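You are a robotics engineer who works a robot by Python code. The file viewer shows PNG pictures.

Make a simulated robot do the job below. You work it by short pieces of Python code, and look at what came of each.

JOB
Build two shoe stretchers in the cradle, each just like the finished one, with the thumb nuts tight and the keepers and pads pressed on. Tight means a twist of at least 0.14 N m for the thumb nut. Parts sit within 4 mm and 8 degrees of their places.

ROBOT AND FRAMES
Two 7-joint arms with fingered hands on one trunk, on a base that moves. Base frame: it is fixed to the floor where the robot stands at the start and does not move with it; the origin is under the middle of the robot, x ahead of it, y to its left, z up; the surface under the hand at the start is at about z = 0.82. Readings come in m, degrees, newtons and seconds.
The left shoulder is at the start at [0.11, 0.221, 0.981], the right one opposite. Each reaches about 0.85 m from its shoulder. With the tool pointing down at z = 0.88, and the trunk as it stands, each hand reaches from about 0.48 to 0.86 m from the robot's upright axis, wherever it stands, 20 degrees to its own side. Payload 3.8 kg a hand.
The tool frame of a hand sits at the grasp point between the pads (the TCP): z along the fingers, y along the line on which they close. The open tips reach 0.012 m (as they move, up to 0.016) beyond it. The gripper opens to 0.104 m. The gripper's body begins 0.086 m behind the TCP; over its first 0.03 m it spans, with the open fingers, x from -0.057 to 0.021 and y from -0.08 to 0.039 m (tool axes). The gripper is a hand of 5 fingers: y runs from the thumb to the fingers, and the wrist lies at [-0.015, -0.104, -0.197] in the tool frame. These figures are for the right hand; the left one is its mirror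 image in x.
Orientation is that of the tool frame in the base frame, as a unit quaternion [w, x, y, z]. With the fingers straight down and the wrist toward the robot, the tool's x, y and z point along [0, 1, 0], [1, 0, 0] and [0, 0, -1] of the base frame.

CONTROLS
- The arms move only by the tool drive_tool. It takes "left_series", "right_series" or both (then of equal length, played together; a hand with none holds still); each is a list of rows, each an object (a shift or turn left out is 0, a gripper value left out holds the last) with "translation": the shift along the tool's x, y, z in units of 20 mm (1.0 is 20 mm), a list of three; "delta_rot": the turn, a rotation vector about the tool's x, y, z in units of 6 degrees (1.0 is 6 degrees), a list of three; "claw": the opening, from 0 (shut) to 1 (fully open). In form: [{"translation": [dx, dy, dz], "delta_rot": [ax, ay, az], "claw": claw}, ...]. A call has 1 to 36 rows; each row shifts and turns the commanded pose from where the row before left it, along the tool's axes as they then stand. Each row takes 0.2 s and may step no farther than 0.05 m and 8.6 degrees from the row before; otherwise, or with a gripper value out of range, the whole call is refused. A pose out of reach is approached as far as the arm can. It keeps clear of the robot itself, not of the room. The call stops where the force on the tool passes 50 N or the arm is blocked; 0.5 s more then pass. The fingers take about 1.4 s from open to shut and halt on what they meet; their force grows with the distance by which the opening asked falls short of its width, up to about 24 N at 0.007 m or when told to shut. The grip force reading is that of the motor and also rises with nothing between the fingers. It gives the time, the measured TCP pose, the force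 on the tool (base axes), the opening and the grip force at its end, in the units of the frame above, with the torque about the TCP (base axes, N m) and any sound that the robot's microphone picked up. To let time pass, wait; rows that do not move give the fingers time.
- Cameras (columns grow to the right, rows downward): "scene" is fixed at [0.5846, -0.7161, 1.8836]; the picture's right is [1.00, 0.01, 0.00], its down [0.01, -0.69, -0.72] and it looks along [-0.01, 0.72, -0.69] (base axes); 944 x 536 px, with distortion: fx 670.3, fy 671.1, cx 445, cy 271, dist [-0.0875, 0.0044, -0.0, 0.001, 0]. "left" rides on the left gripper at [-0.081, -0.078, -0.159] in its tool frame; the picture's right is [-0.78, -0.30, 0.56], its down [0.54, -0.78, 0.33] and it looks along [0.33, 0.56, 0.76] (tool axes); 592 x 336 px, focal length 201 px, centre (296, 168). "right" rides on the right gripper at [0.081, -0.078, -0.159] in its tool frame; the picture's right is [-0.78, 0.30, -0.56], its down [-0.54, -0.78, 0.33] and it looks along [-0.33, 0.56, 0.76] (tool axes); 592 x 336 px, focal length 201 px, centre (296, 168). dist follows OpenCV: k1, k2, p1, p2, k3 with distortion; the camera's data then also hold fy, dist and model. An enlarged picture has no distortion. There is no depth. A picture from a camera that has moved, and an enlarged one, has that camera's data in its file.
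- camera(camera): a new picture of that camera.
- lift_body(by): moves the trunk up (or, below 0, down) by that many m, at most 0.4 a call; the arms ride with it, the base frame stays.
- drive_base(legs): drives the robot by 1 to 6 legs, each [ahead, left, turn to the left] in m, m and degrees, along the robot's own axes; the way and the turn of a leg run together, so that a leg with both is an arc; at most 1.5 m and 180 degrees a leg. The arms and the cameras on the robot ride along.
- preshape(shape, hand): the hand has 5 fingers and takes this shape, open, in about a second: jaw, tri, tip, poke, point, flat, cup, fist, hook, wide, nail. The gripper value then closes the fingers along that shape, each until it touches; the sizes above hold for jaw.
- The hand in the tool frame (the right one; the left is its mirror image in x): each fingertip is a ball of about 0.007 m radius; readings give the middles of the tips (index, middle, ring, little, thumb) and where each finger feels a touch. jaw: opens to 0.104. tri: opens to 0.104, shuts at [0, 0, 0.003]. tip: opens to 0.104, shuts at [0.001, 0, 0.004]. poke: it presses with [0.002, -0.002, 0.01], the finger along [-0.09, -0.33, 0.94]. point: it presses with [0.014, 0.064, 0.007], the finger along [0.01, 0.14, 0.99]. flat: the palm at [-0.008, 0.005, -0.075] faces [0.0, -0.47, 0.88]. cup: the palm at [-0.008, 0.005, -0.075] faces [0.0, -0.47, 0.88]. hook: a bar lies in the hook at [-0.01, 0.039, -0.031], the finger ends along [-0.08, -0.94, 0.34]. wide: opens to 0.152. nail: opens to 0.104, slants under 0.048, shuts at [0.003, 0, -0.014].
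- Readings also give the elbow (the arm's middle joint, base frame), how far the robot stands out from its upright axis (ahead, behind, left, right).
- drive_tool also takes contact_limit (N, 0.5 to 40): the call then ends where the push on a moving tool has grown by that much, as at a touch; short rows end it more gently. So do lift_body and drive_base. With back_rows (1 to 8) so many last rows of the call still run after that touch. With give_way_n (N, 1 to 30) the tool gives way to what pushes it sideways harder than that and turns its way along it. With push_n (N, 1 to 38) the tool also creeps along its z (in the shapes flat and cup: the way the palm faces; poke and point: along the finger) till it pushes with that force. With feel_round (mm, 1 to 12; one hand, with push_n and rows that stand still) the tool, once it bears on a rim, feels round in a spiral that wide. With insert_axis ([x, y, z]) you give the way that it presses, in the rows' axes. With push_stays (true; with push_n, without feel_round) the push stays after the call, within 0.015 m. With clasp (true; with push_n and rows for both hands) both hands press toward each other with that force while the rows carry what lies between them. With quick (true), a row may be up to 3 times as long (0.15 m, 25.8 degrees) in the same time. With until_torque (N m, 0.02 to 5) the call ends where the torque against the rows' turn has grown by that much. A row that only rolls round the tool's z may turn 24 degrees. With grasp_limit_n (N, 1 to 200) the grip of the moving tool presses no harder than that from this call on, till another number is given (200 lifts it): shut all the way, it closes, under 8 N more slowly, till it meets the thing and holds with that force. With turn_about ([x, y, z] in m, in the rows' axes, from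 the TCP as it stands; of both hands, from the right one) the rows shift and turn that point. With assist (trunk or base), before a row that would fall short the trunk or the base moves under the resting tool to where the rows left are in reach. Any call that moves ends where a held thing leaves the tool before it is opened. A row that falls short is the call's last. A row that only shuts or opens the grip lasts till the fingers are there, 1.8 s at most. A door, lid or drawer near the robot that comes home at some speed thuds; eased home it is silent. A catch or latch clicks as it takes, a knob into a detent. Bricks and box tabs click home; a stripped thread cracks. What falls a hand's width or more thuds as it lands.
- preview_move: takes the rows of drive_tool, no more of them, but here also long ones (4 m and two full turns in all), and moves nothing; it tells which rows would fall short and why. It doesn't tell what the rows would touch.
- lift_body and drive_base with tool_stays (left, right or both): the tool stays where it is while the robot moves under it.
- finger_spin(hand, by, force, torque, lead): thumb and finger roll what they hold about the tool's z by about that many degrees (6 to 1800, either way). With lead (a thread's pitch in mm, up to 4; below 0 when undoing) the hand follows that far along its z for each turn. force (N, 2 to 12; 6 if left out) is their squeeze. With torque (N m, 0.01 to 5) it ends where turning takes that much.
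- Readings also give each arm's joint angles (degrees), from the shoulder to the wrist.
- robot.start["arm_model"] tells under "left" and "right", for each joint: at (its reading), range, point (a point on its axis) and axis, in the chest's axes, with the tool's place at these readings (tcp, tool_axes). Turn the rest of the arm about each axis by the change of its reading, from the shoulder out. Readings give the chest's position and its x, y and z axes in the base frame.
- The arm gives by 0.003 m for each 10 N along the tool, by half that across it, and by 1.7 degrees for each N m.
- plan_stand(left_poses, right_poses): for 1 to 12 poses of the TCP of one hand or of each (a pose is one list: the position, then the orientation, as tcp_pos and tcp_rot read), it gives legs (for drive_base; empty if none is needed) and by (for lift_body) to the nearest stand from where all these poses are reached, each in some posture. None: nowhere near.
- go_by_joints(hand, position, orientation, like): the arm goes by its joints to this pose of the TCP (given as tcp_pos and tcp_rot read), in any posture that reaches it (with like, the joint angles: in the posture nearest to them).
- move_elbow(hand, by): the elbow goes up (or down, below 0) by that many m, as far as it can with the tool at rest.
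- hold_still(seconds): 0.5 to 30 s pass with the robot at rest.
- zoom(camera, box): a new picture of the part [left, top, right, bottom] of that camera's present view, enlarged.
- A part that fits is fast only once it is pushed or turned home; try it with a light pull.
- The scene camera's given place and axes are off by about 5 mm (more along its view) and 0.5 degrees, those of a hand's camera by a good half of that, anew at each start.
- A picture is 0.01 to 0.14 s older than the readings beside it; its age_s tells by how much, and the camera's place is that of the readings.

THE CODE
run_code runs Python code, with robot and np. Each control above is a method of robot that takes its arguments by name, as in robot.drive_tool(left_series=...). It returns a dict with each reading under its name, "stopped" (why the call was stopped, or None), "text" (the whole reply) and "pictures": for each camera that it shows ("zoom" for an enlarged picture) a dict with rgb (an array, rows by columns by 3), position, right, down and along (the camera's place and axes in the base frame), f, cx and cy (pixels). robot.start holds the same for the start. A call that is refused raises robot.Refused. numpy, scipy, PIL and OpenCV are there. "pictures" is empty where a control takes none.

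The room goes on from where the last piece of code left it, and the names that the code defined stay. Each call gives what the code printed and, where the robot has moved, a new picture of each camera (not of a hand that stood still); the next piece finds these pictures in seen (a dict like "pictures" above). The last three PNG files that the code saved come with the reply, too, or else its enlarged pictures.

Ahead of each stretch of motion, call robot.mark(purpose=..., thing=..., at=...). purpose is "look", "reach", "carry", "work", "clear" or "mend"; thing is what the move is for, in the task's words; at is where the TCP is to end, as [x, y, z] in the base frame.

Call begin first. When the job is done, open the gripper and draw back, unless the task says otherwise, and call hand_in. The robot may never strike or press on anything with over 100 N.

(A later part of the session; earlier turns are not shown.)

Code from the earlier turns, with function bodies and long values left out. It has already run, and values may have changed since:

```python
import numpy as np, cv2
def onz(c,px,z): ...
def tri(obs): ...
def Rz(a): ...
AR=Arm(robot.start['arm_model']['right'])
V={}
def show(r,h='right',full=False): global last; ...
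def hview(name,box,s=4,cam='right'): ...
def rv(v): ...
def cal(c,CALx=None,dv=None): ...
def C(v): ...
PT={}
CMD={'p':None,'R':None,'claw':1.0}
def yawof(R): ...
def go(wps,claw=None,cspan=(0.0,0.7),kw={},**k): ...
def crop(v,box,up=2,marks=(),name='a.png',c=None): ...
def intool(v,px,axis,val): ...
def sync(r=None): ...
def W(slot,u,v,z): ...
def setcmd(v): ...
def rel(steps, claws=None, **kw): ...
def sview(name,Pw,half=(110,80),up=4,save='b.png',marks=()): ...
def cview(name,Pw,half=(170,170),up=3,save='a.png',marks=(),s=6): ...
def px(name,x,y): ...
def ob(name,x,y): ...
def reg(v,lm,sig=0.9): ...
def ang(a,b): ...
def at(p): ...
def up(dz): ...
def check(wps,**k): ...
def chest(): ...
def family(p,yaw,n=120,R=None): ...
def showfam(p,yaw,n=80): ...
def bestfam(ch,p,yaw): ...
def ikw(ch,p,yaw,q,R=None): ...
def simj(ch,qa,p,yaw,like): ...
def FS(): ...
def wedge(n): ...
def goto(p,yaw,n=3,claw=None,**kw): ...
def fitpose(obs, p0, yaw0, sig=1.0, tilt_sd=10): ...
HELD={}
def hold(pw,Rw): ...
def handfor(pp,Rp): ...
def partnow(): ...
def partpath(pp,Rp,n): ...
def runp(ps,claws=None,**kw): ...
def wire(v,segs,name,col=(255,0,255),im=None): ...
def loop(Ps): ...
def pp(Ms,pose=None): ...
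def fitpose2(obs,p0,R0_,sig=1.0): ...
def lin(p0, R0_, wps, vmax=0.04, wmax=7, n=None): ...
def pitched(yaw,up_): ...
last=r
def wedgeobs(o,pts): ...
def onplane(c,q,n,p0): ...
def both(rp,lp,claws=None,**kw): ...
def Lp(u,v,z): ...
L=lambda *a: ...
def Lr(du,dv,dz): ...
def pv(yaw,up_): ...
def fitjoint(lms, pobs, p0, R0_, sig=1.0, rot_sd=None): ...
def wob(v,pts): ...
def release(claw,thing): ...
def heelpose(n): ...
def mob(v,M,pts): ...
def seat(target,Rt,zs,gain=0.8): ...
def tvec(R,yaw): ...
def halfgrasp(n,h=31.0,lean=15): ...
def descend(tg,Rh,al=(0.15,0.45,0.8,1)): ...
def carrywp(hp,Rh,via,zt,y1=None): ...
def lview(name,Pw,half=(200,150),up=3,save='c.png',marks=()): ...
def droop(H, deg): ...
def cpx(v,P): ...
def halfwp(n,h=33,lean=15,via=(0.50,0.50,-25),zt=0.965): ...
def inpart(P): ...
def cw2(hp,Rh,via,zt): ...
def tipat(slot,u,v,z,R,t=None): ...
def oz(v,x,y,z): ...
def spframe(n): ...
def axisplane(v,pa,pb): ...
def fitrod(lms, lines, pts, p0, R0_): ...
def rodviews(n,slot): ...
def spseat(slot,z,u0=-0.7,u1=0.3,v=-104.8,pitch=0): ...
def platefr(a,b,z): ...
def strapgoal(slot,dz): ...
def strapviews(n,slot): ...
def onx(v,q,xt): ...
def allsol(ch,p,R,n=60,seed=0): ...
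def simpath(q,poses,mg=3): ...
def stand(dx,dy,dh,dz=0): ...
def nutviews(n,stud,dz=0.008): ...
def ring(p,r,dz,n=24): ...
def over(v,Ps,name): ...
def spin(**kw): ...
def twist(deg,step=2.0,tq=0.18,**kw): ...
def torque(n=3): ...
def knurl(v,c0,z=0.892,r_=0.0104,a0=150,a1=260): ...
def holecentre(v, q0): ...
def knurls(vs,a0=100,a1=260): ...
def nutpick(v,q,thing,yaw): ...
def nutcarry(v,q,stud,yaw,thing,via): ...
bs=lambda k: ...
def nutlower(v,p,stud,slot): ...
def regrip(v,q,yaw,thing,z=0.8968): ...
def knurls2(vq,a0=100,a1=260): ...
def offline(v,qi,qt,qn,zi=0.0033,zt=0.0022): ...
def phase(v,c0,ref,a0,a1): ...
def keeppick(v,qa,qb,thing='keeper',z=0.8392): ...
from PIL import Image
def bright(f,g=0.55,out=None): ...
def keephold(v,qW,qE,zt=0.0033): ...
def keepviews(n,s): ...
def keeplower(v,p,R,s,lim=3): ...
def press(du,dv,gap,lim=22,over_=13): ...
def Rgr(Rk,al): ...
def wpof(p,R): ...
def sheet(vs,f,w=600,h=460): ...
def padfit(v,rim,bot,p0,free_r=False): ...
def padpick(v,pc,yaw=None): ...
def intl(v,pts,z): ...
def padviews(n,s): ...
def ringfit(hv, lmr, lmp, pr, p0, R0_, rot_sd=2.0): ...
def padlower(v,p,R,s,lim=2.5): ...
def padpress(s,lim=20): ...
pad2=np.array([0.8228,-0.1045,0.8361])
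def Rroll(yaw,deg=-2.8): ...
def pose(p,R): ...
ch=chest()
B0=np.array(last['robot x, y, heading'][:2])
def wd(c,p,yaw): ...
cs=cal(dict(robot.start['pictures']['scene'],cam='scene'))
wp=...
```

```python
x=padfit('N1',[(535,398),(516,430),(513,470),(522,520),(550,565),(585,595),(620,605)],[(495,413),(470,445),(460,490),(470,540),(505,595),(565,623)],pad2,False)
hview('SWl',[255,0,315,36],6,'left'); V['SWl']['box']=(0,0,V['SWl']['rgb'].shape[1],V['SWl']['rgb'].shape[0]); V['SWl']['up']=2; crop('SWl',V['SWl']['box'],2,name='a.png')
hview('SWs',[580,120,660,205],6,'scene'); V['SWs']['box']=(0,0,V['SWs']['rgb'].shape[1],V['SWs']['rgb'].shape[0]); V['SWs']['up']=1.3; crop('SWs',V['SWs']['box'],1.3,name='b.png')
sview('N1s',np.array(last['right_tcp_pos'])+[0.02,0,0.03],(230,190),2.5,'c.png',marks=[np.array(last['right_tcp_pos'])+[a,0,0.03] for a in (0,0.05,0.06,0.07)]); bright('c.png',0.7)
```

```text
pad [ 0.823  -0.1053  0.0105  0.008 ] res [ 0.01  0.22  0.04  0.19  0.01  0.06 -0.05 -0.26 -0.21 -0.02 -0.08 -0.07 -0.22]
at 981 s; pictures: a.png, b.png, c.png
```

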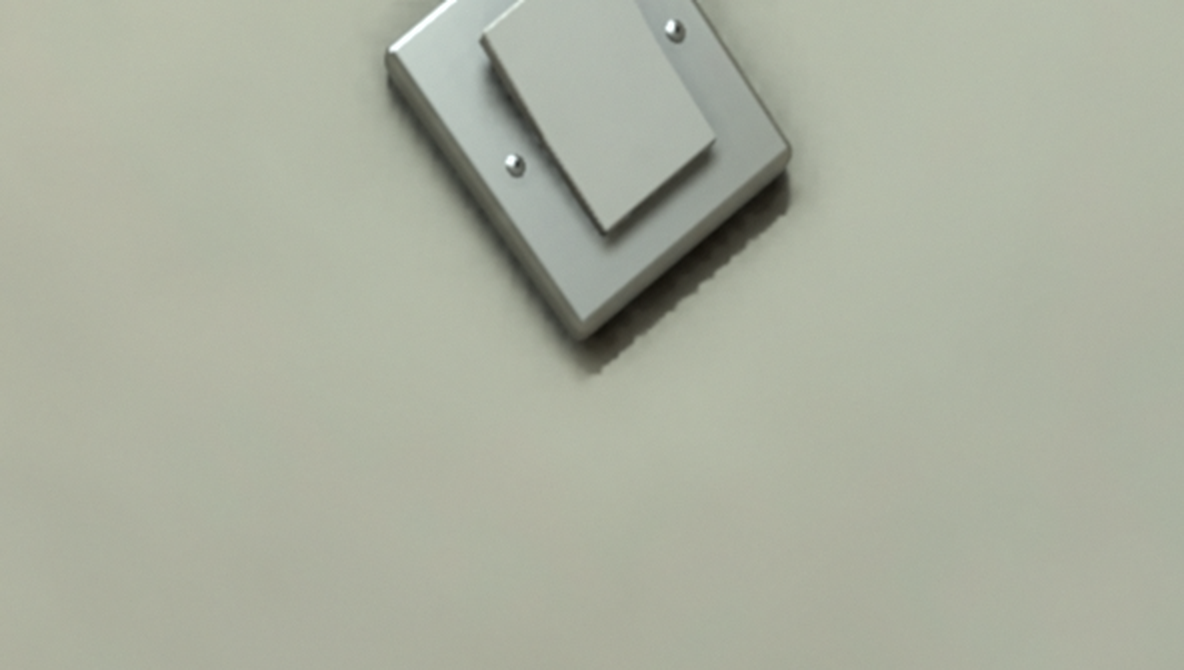

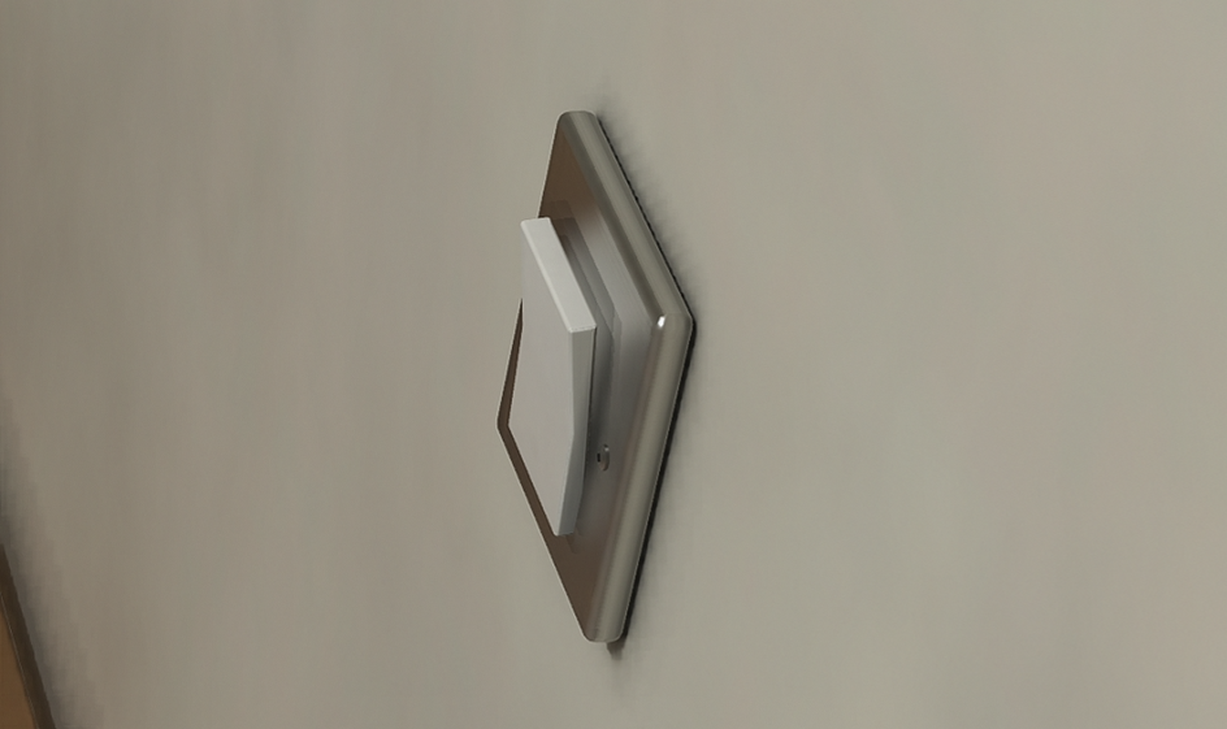

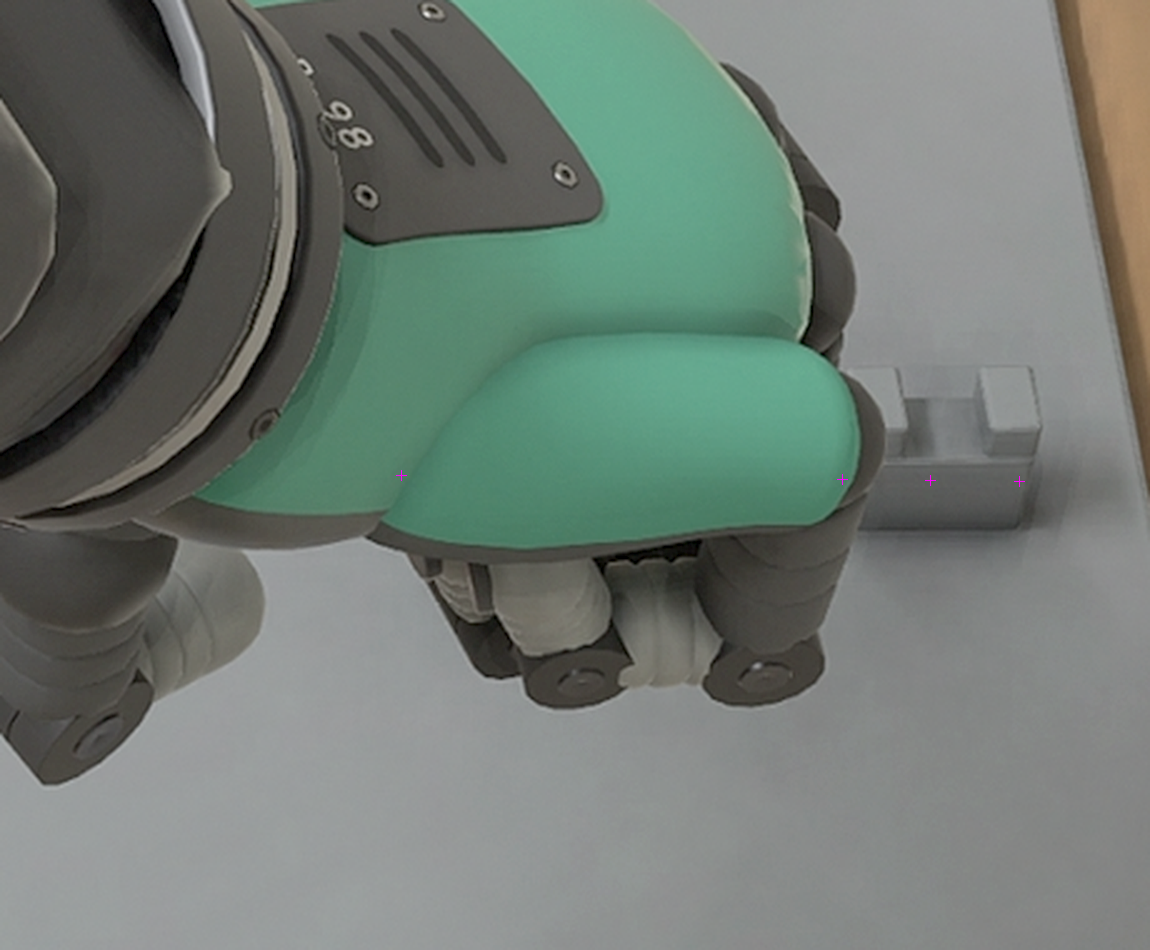

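```python
a,ra=tri([ob('SWs',498,428),ob('SWl',582,320)]); b,rb=tri([ob('SWs',588,640),ob('SWl',788,147)]); print(a.round(4),ra,b.round(4),rb)
xw=b[0]+0.008+(b[1]-pad2[1])*np.tan(np.radians(4.2)); print('wall x at the pad',xw)
pad2=np.array([0.8229,-0.105,0.8361]); CMD['yaw']=yawof(CMD['R'])
Rn=Rroll(30); hp=pad2-Rn@np.array([0.0017,0.0002,0]); hp[2]=0.845; hp[0]-=0.003
wp=[wpof(hp+[-0.015,0.005,0.035],Rn),wpof(hp,Rn)]
if xw>0.882 and check(wp+[wpof(np.r_[hp[0]+0.006,hp[1],0.816],Rn)]):
    r=go(wp,vmax=0.03,rad=0.02); print(r['right_fingertips']); cview('N2',pad2,(200,160),3,'a.png',marks=[pad2])
```

```text
[0.8626 0.2724 1.2028] [1.0, 1.0] [0.8693 0.1909 1.2026] [0.9, 0.9]
wall x at the pad 0.8990083102955945
t 982.9 stop None | p [0.8201, -0.1013, 0.8468] yaw 29.8 tilt 2.4 F [-0.8, -0.4, 0.2] M [0.02, -0.03, -0.02] w 0.0304 g 0.0 q [73.4, 66.1, -75.0, 44.7, 110.1, -43.3, -34.7] elb [0.4054, -0.1777, 1.1045]
    right joints allow a turn about the tool's z of: [110.0, -10.0]
    read-cmd mm [-0.5  5.3  1.8] deg [-0.03  0.44 -0.15]
[[0.002, 0.0231, -0.0132], [-0.0076, -0.0041, -0.0473], [-0.0252, -0.0071, -0.0549], [-0.0358, -0.0078, -0.0625], [0.002, -0.0225, -0.0147]]
at 983 s; pictures: scene, right, a.png
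```

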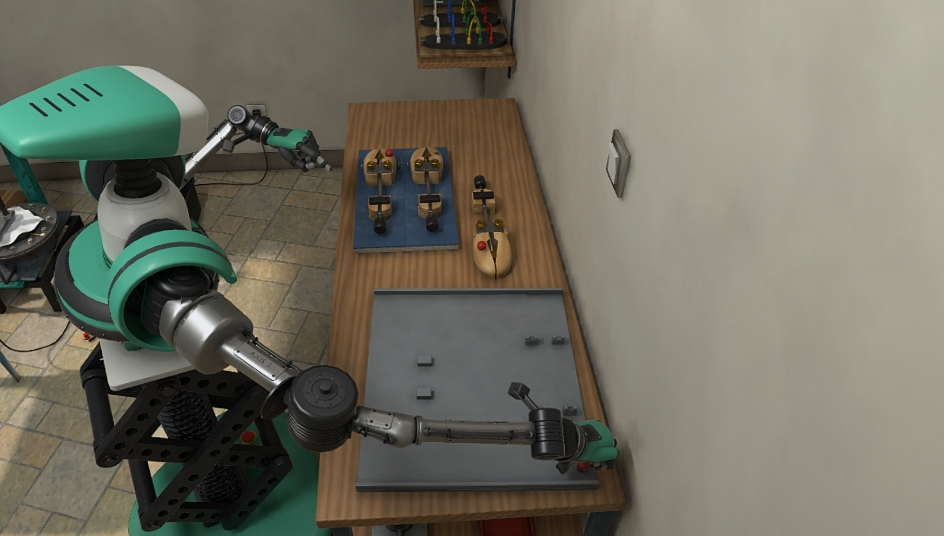

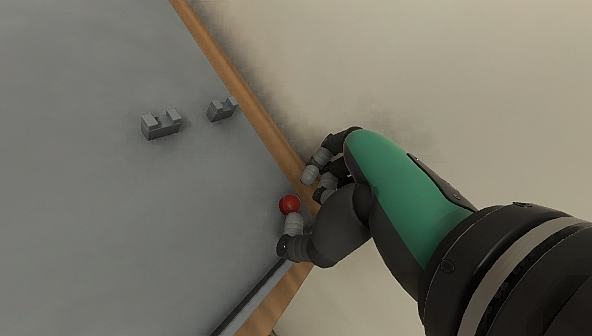

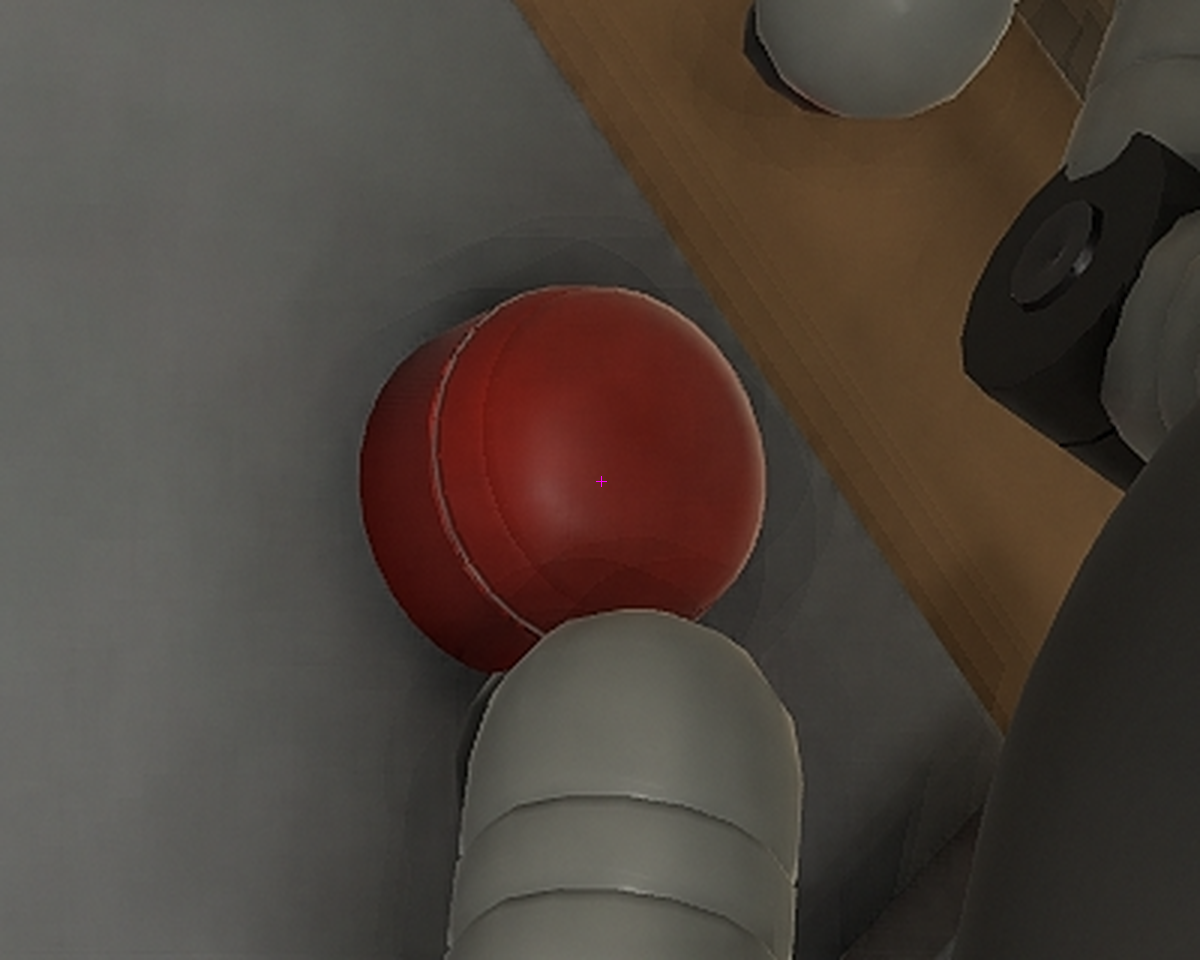

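```python
x=padfit('N2',[(485,318),(452,365),(437,420),(438,480),(455,540),(490,592),(535,630)],[(415,350),(380,392),(361,460),(372,540),(410,612),(455,655),(490,671)],pad2,False)
pc=np.array([x[0],x[1],0.8361]); setcmd('N2'); CMD['yaw']=yawof(CMD['R']); Rn=Rroll(30)
tg=pc-Rn@np.array([0.0018,0.0003,-0.0144]); print(tg.round(4)); tg[2]=0.8232; print('shift',((tg-CMD['p'])*1000).round(1))
ps=descend(tg,Rn,al=(0.2,0.55,0.85,1))
r=runp(ps)
if not r['stopped'] and r['right_force'][2]<5:
    r=robot.drive_tool(right_series=[{},{},{}],push_n=3); show(r); sync(r); print(r['right_fingertips'])
cview('N3',pc,(200,160),3,'a.png',marks=[pc]); bright('a.png',0.7)
```

```text
pad [ 0.8233 -0.1042  0.0105  0.008 ] res [-0.13 -0.1  -0.04  0.06  0.18  0.08  0.   -0.06  0.06  0.09 -0.04 -0.1  -0.07 -0.17]
[ 0.8245 -0.1055  0.8217]
shift [  5.1  -3.2 -23. ]
t 984.1 stop None | p [0.8233, -0.1048, 0.8238] yaw 29.9 tilt 3.1 F [0.3, 1.2, -0.9] M [-0.04, 0.04, 0.01] w 0.0304 g 0.1 q [70.9, 62.2, -72.9, 38.0, 112.8, -42.4, -40.2] elb [0.4104, -0.1648, 1.0948]
    right_touch: [-, -, -, -, [-0.0076, -0.0494, -0.02]]
    right joints allow a turn about the tool's z of: [10.0, -10.0]
    read-cmd mm [-1.2  0.7  0.6] deg [-0.07 -0.33 -0.06]
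t 984.9 stop None | p [0.8257, -0.1055, 0.8222] yaw 29.7 tilt 2.8 F [0.2, 3.0, 0.1] M [-0.1, 0.03, -0.13] w 0.031 g 0.0 q [70.8, 61.6, -72.7, 37.1, 112.9, -42.4, -40.6] elb [0.4147, -0.1626, 1.0943]
    left_mean force: [0.05, -0.13, -0.08]
    right_mean force: [-0.39, 2.27, 1.22]
    right_touch: [-, -, -, -, [-0.0075, -0.0488, -0.0216]]
    right joints allow a turn about the tool's z of: [10.0, -10.0]
[[0.002, 0.0231, -0.0132], [-0.0076, -0.0041, -0.0473], [-0.0252, -0.0071, -0.0549], [-0.0358, -0.0078, -0.0625], [0.0023, -0.0231, -0.0147]]
at 985 s; pictures: scene, right, a.png
```

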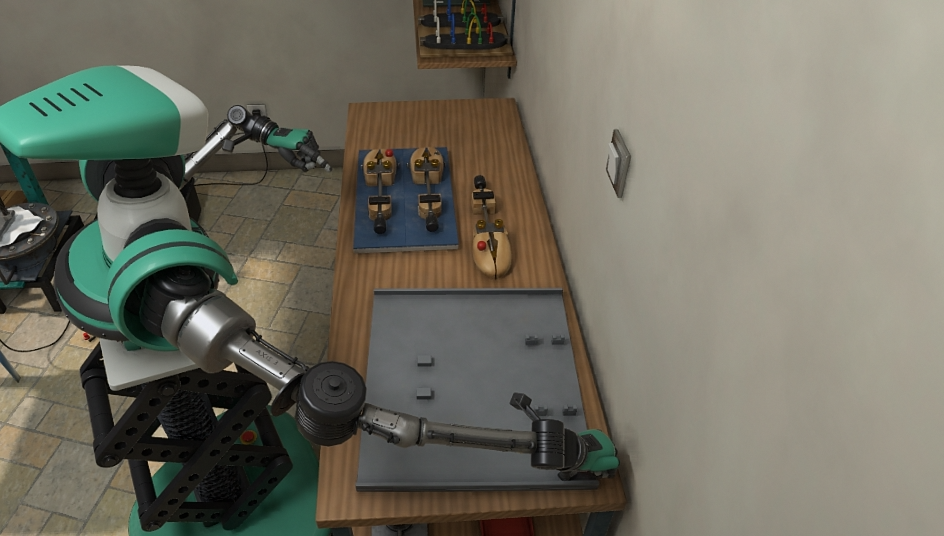

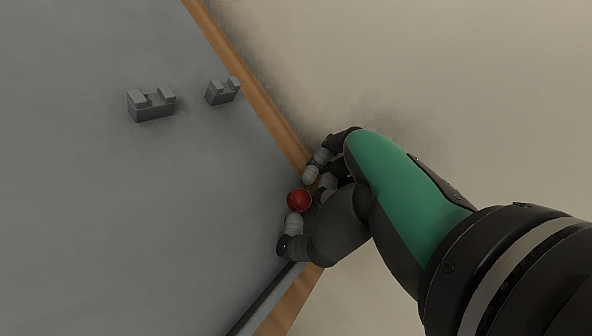

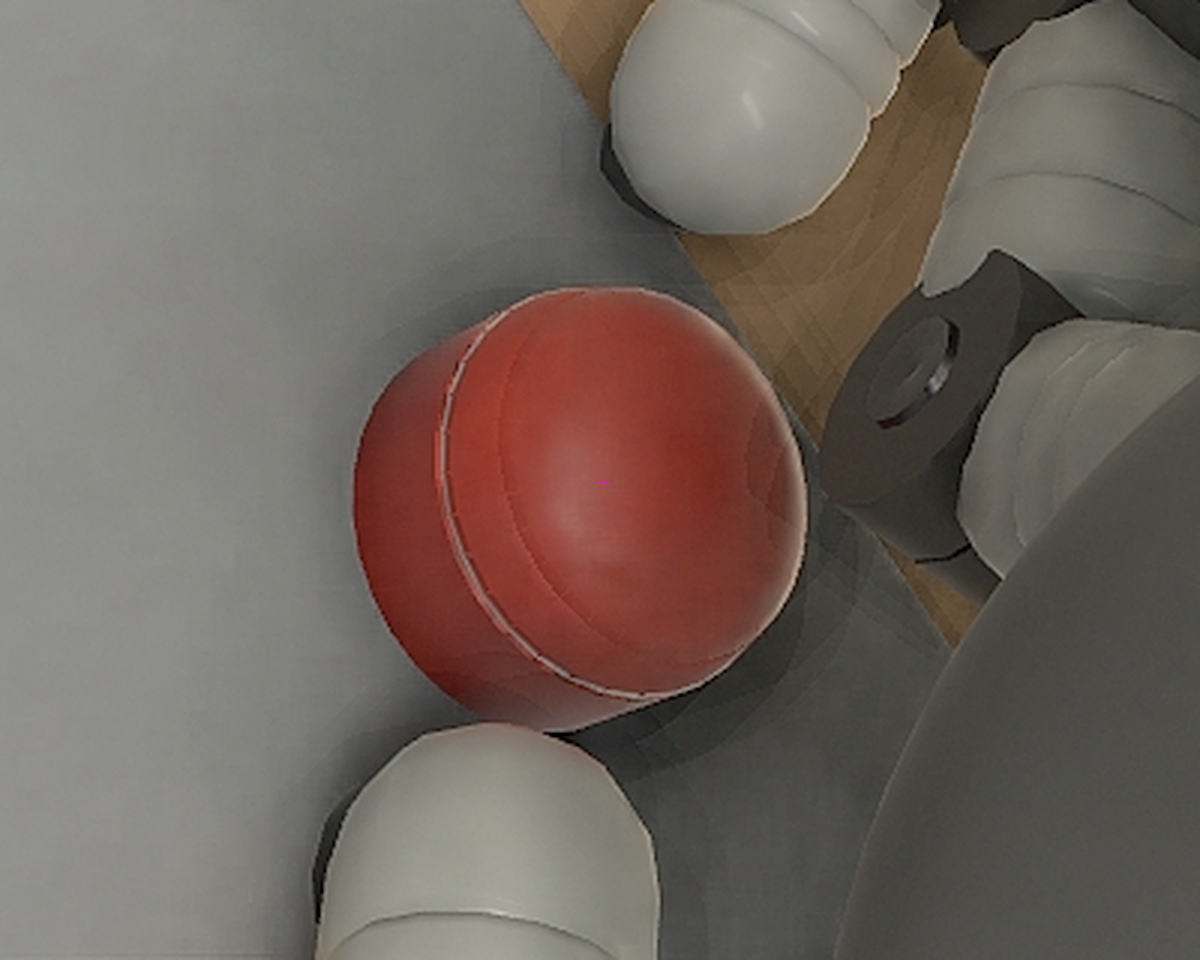

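```python
x=padfit('N3',[(495,318),(460,368),(444,425),(443,480),(455,540),(485,600),(530,652),(585,685),(640,697)],[(418,353),(378,398),(354,480),(365,560),(405,640),(465,703)],pc,False)
pT,RT=C('N3')['T']; pc=np.array([x[0],x[1],0.8361]); n=RT.T@(pc-pT)
a=intool('N3',px('N3',741,106),2,-0.0136); b=intool('N3',px('N3',489,890),2,-0.0149); print((a*1000).round(1),(b*1000).round(1),(n*1000).round(1))
off=n[0]-(a[0]+b[0])/2-0.0004; offy=n[1]-(a[1]+b[1])/2; print(off*1000,offy*1000)
if abs(off)<0.003:
    zt=RT.T@np.array([0,0,-1.])
    rows=[{'translation':[off/0.04,offy/0.04,0],'delta_rot':list(zt*3/6)} for _ in range(2)]+[{},{}]
    r=robot.drive_tool(right_series=rows,push_n=3,turn_about=[float(n[0]),float(n[1]),float(n[2])]); show(r); sync(r); print(r['right_fingertips'])
    cview('N4',pc,(200,160),3,'a.png',marks=[pc]); bright('a.png',0.7)
```

```text
pad [ 0.8239 -0.1048  0.0105  0.008 ] res [-0.04 -0.06 -0.02  0.06  0.18  0.15  0.13  0.01 -0.04  0.01  0.01  0.03 -0.13 -0.28 -0.08]
[  1.3  23.3 -13.6] [  2.  -22.8 -14.9] [  1.4  -0.5 -13.7]
-0.637777661888414 -0.7853972183906506
t 986.0 stop None | p [0.8244, -0.1072, 0.8212] yaw 23.8 tilt 3.1 F [1.1, 0.2, 2.9] M [-0.01, 0.07, 0.04] w 0.0317 g 0.1 q [70.9, 64.6, -75.8, 43.5, 107.7, -37.8, -28.1] elb [0.4085, -0.1742, 1.0964]
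    left_mean force: [-0.07, 0.24, -0.28]
    right_mean force: [0.71, 0.86, 2.71]
    right_touch: [-, -, -, -, [-0.0023, -0.0244, -0.0079]]
    right joints allow a turn about the tool's z of: [0.0, -10.0]
[[0.002, 0.0231, -0.0132], [-0.0076, -0.0041, -0.0473], [-0.0252, -0.0071, -0.0549], [-0.0358, -0.0078, -0.0625], [0.0009, -0.0226, -0.016]]
at 986 s; pictures: scene, right, a.png
```

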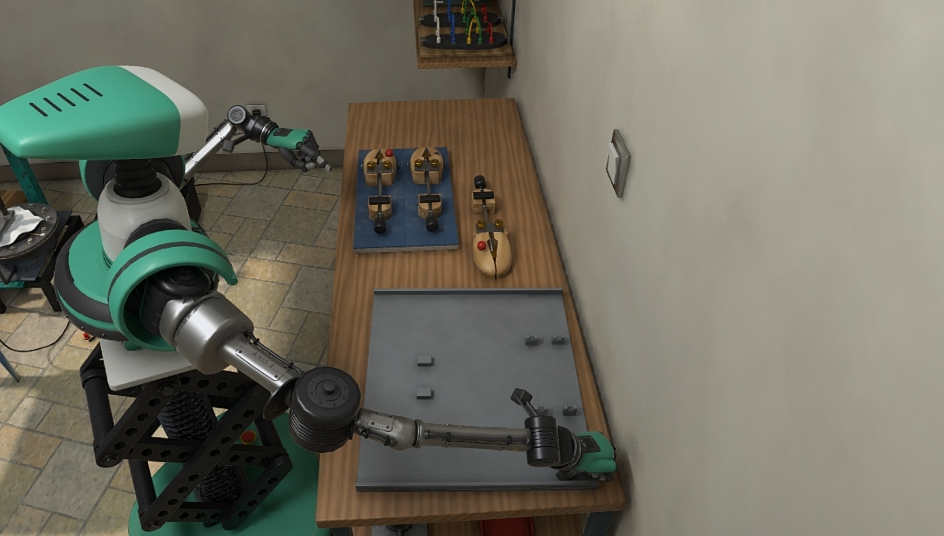

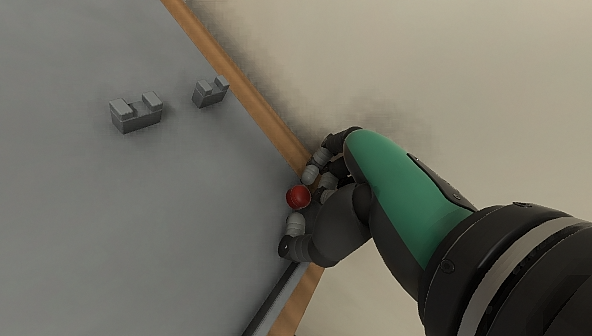

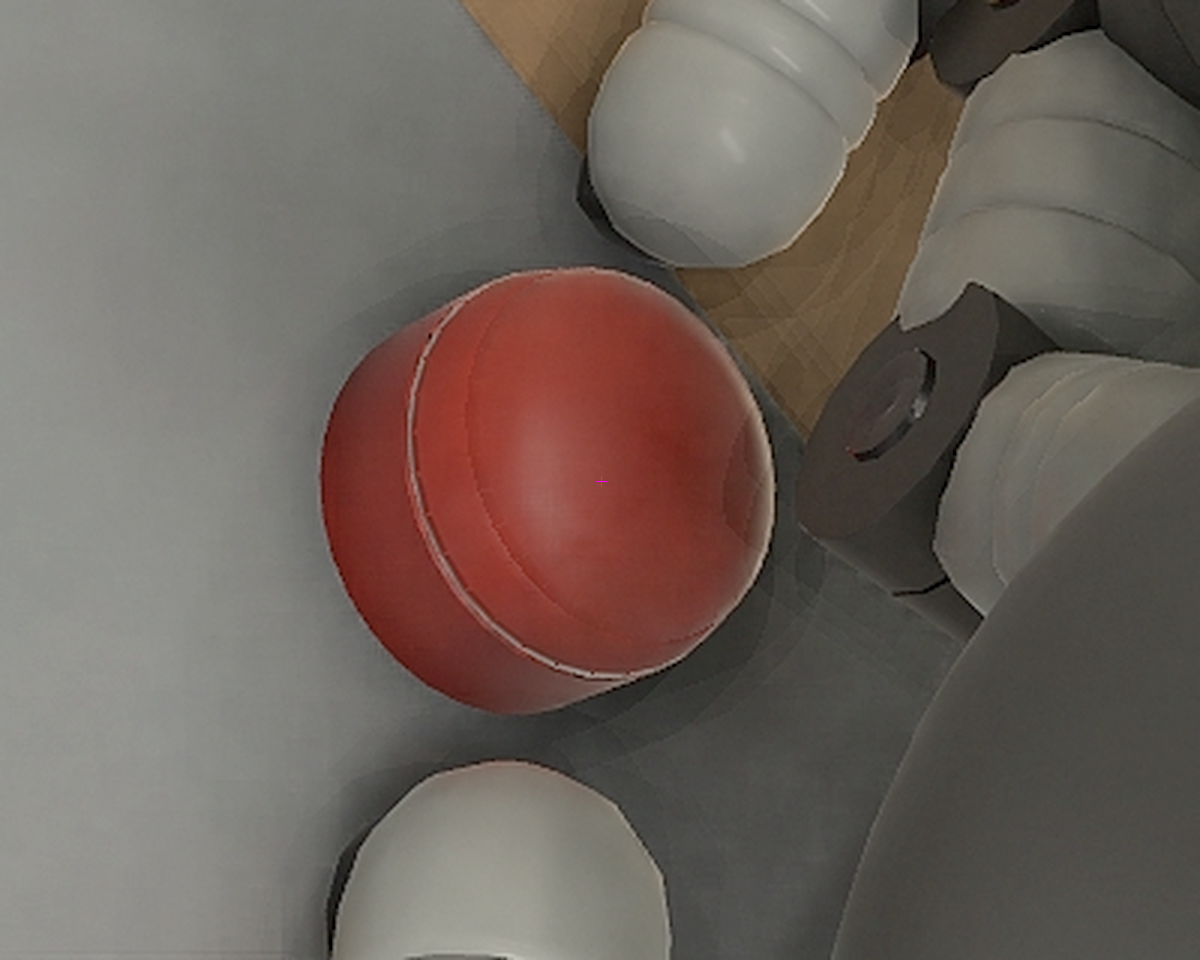

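```python
x=padfit('N4',[(462,300),(427,350),(411,405),(411,465),(424,525),(455,585),(500,635),(555,667),(610,678)],[(385,336),(345,382),(321,465),(332,545),(372,625),(435,688),(500,714)],pc,False)
pT,RT=C('N4')['T']; pc=np.array([x[0],x[1],0.8361]); n=RT.T@(pc-pT)
a=intool('N4',px('N4',718,138),2,-0.0138); b=intool('N4',px('N4',503,927),2,-0.0152); print((a*1000).round(1),(b*1000).round(1),(n*1000).round(1))
```

```text
pad [ 0.8236 -0.1037  0.0105  0.008 ] res [-0.05 -0.09 -0.02  0.02  0.15  0.16  0.13  0.01 -0.08  0.07 -0.    0.02 -0.1  -0.2  -0.07  0.  ]
[  1.4  23.3 -13.8] [  0.3 -22.2 -15.2] [  3.4   1.1 -14.7]
at 986 s; pictures: none, as the robot has not moved
```

```python
rows=[{'translation':[0.0016/0.02,0.0006/0.02,0],'delta_rot':[0.7/6,0,0]},{},{'claw':0.0},{}]
r=robot.drive_tool(right_series=rows,push_n=3,grasp_limit_n=8,turn_about=[0.002,0.0,-0.008]); CMD['claw']=0; show(r); sync(r); print(r['right_fingertips'])
cview('N5',pc,(200,160),3,'a.png',marks=[pc]); bright('a.png',0.7)
```

```text
t 987.3 stop None | p [0.8226, -0.1059, 0.8226] yaw 23.8 tilt 2.5 F [0.5, -0.7, 4.0] M [-0.01, 0.03, 0.04] w 0.0164 g 5.3 q [71.5, 64.2, -76.3, 43.3, 106.5, -38.4, -27.0] elb [0.4099, -0.1699, 1.0968]
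    left_mean force: [-0.39, 0.03, -0.15]
    right_mean force: [-0.18, -1.0, 3.38]
    right_touch: [[0.0056, 0.0083, -0.0111], -, -, -, [0.0021, -0.0162, -0.0105]]
    right joints allow a turn about the tool's z of: [0.0, -10.0]
[[0.0031, 0.0129, -0.013], [-0.0076, -0.0041, -0.0473], [-0.0252, -0.0071, -0.0549], [-0.0358, -0.0078, -0.0625], [0.0016, -0.019, -0.0146]]
at 987 s; pictures: scene, right, a.png
```

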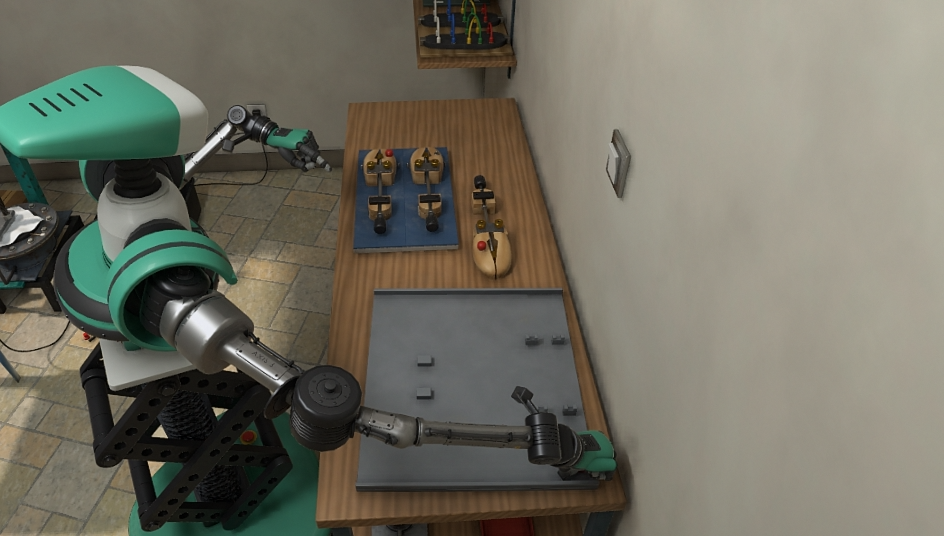

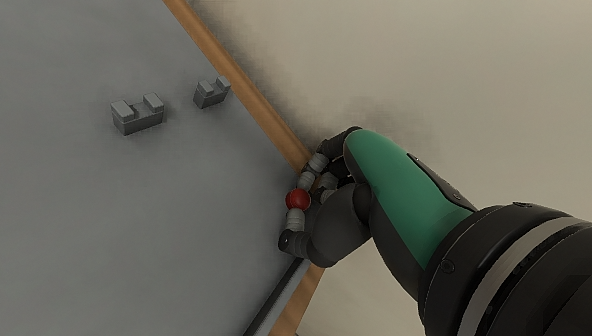

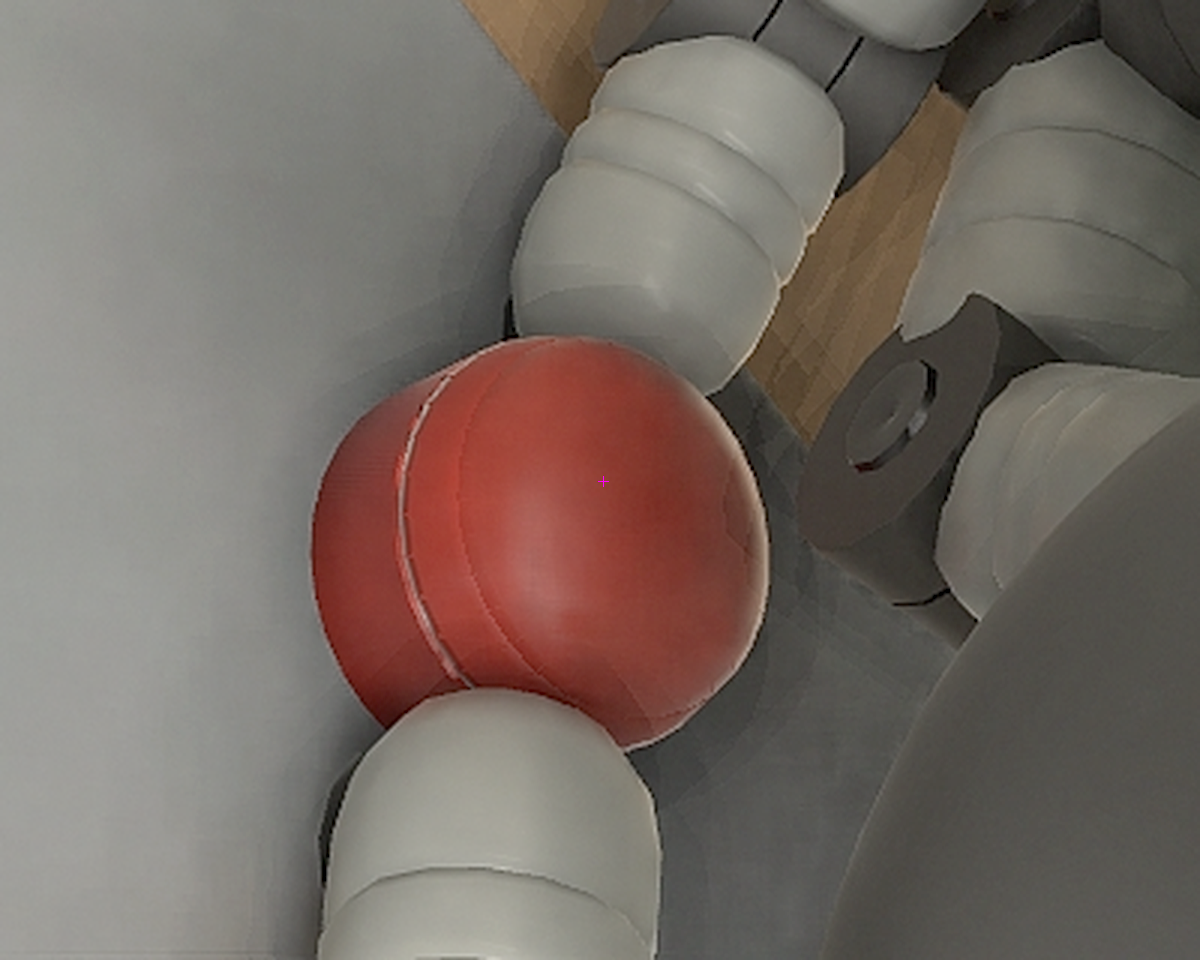

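```python
r=robot.drive_tool(right_series=[{'claw':0.0}],push_n=3,grasp_limit_n=8); show(r); sync(r); print(r['right_fingertips'][0],r['right_fingertips'][4])
cview('N6',pc,(200,160),3,'b.png',marks=[pc]); bright('b.png',0.7)
robot.mark(purpose='carry',thing='pad',at=at(PT['pin2']+[0,0,0.002]))
setcmd('N6'); CMD['yaw']=yawof(CMD['R']); hold(pc,np.eye(3))
r=rel([(0,0,3),(0,0,9),(-1,1,17),(-3,3,24)]); print(r['right_fingertips'][0],r['right_fingertips'][4])
p,R=partnow(); cview('N7',p,(200,160),3,'a.png',marks=[p]); bright('a.png',0.7)
```

```text
t 988.0 stop None | p [0.8225, -0.1054, 0.8224] yaw 23.9 tilt 2.4 F [-0.7, -1.3, 2.9] M [-0.02, 0.01, 0.02] w 0.0147 g 8.5 q [71.5, 64.2, -76.3, 43.3, 106.6, -38.4, -27.1] elb [0.4099, -0.1699, 1.0968]
    right_touch: [[0.0034, 0.0099, -0.0131], -, -, -, [0.0022, -0.0118, -0.0116]]
    right joints allow a turn about the tool's z of: [0.0, -10.0]
[0.0041, 0.0136, -0.0125] [0.0028, -0.0166, -0.0146]
t 989.2 stop None | p [0.8209, -0.1052, 0.8434] yaw 24.1 tilt 2.5 F [-0.2, 0.6, -0.3] M [0.0, -0.02, 0.0] w 0.0141 g 7.6 q [73.6, 67.6, -76.8, 48.9, 102.9, -39.7, -22.3] elb [0.402, -0.1861, 1.1086]
    right_touch: [[0.0036, 0.0102, -0.0122], -, -, -, [0.0028, -0.0112, -0.013]]
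    right joints allow a turn about the tool's z of: [100.0, -20.0]
    read-cmd mm [ 1.2 -2.3 -2.6] deg [-0.12 -0.13  0.18]
[0.0041, 0.0136, -0.0125] [0.002, -0.0155, -0.0145]
at 989 s; pictures: scene, right, b.png, a.png
```

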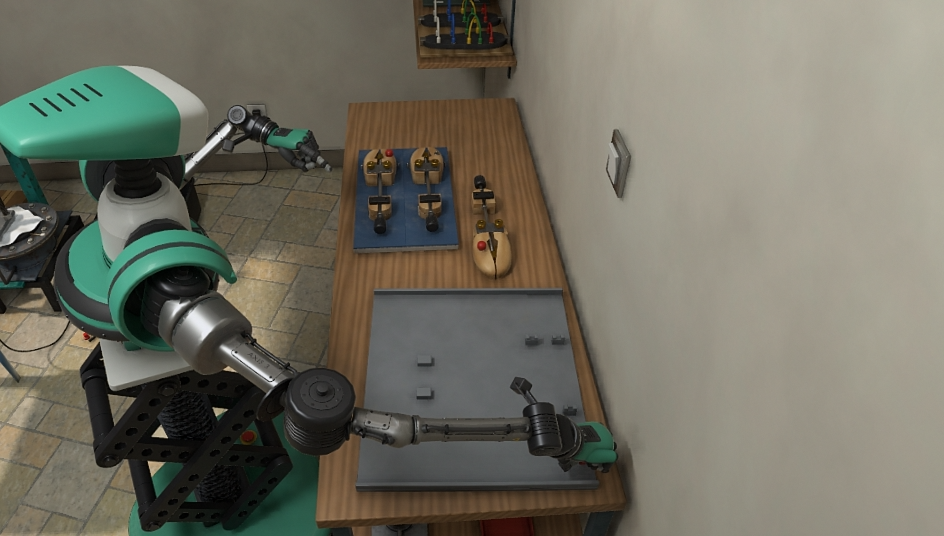

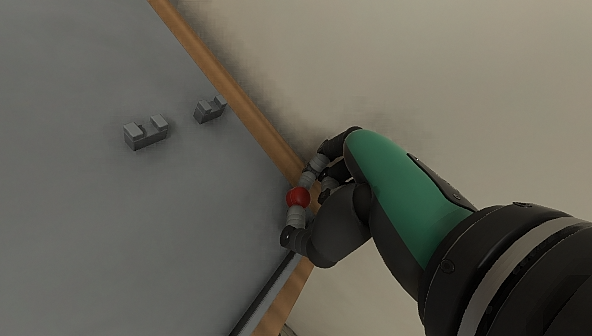

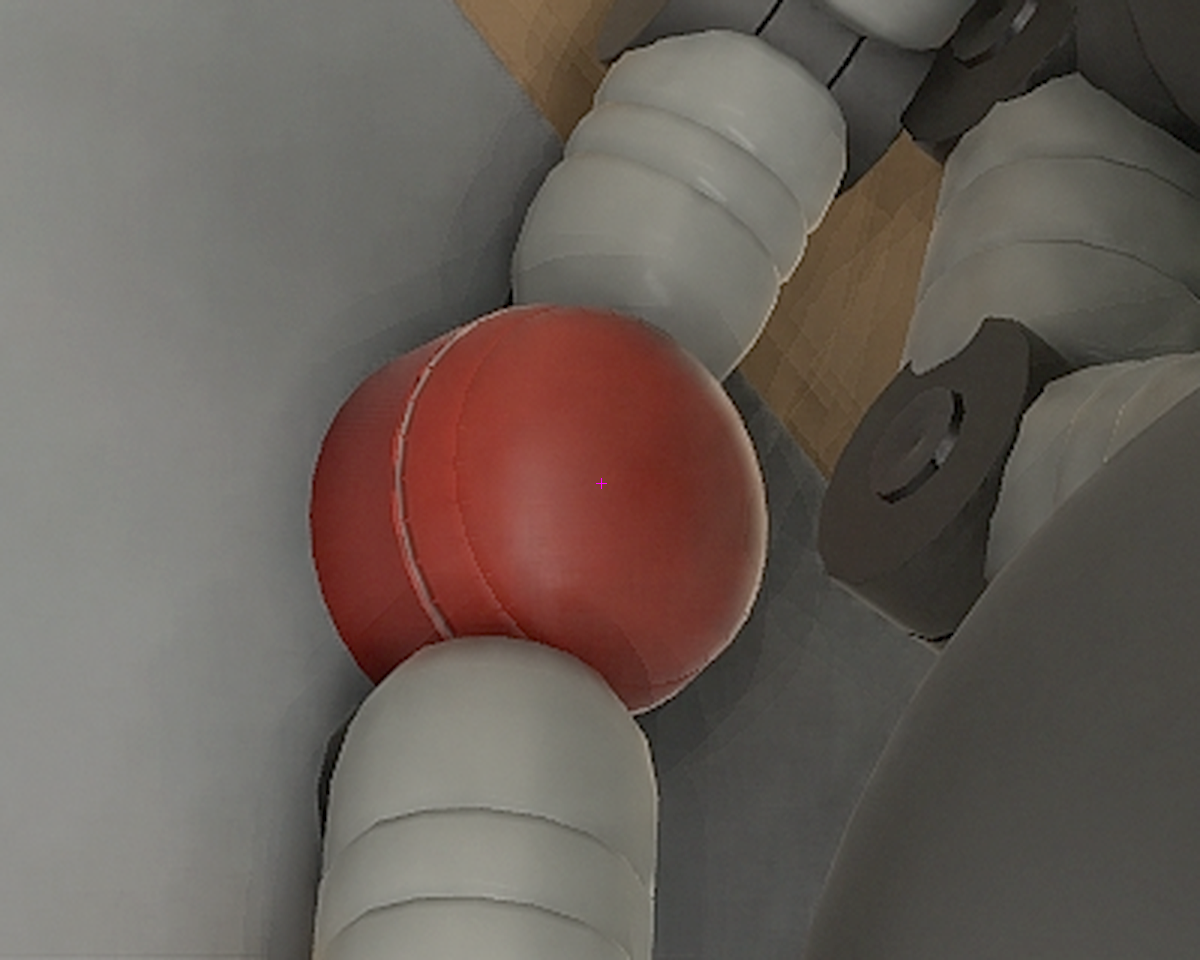

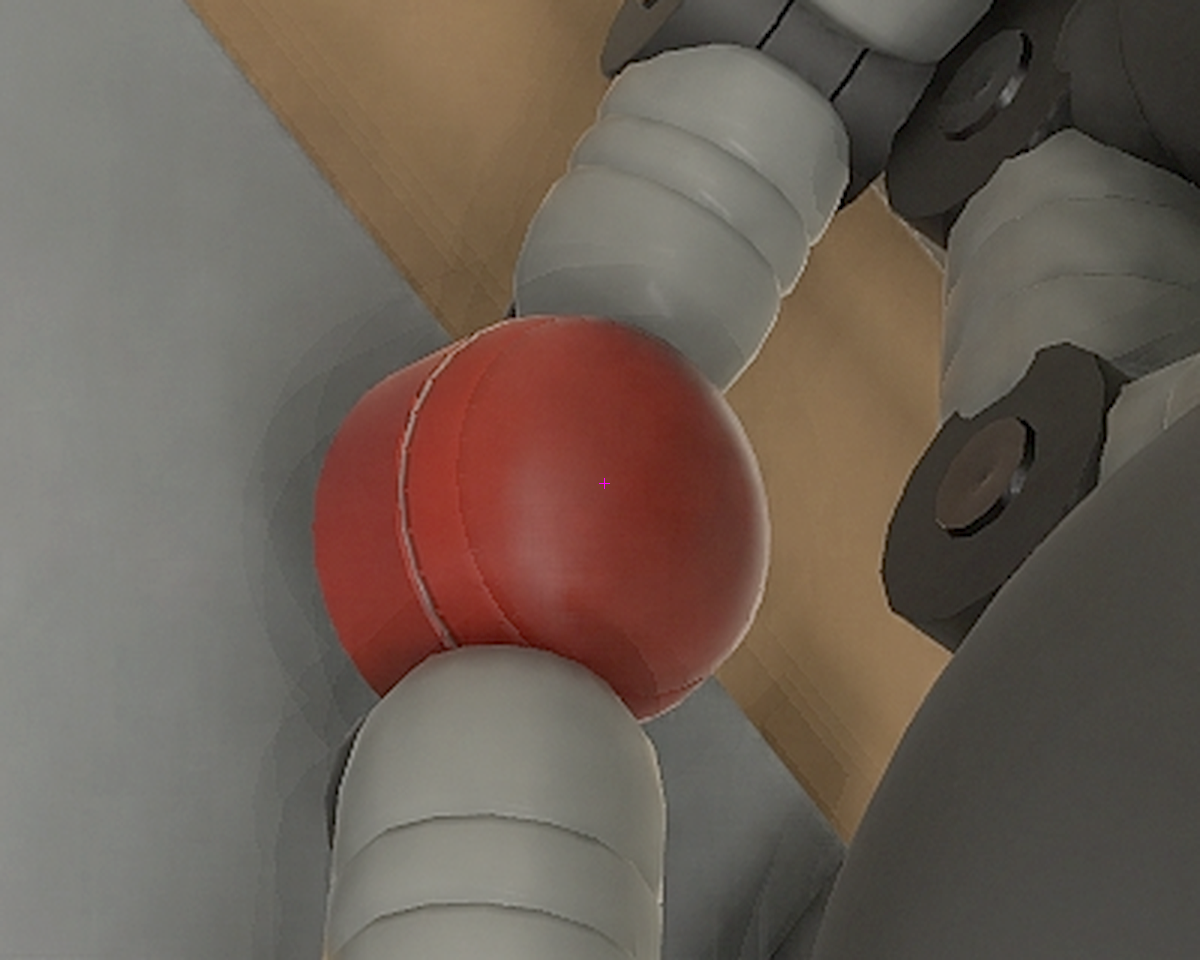

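```python
x=padfit('N6',[(455,338),(418,390),(401,445),(399,505),(412,565),(440,625)],[(375,372),(335,418),(311,500),(321,580),(360,660)],pc,False)
pT,RT=C('N6')['T']; HELD['t']=RT.T@(np.array([x[0],x[1],0.8361])-pT); HELD['R']=RT.T; print((HELD['t']*1000).round(1))
setcmd('N7'); CMD['yaw']=yawof(CMD['R']); y0=CMD['yaw']; R00=CMD['R'].copy()
wp=[wpof(CMD['p']+[-0.02,0.015,0.06],CMD['R']),wpof(np.array([0.61,0.27,0.94]),Rz(50-y0)@R00)]
if check(wp,vmax=0.04):
    r=go(wp,vmax=0.04)
    if not r['stopped']:
        bx,by,h=r['robot x, y, heading']; h=np.radians(h); dx,dy=-0.016-bx,0.46-by
        r=robot.drive_base(legs=[[round(dx*np.cos(h)+dy*np.sin(h),4),round(-dx*np.sin(h)+dy*np.cos(h),4),0]]); show(r); sync(r); print(r['robot x, y, heading'],r['chest position'])
        p,R=partnow(); cview('N8',p,(200,160),3,'a.png',marks=[p]); bright('a.png',0.7)
        sview('N8s',W(2,28,66,0.882),(50,45),9,'b.png',marks=[PT['pin2'],PT['boss2']]); lview('N8l',W(2,28,66,0.882),(130,100),4.5,'c.png',marks=[PT['pin2'],PT['boss2']])
```

```text
pad [ 0.8212 -0.1037  0.0105  0.008 ] res [-0.06 -0.12 -0.03  0.09  0.17  0.27  0.11  0.04  0.   -0.16 -0.31]
[  2.4  -0.1 -14.1]
t 992.5 stop None | p [0.6104, 0.2707, 0.9426] yaw 50.1 tilt 2.4 F [-0.4, -0.5, -0.2] M [0.01, -0.05, -0.02] w 0.014 g 8.1 q [86.0, 56.9, -80.2, 103.2, 65.4, -56.4, 29.8] elb [0.4334, -0.1302, 1.1271]
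    right_touch: [[0.0029, 0.0095, -0.0128], -, -, -, [0.0028, -0.012, -0.0127]]
    right joints allow a turn about the tool's z of: [170.0, -130.0]
    read-cmd mm [0.4 0.7 2.6] deg [0.24 0.38 0.14]
t 995.0 stop None | p [0.5727, 0.5817, 0.9421] yaw 50.1 tilt 2.4 F [0.3, -0.6, -0.5] M [-0.01, 0.02, -0.01] w 0.014 g 8.3 q [86.0, 57.0, -80.1, 103.3, 65.4, -56.3, 29.9] elb [0.396, 0.1778, 1.1258]
    right_touch: [[0.0036, 0.0102, -0.0115], -, -, -, [0.0019, -0.0113, -0.0137]]
[-0.0231, 0.4621, 29.0] [-0.0153, 0.464, 1.1643]
at 995 s; pictures: scene, right, left, a.png, b.png, c.png
```

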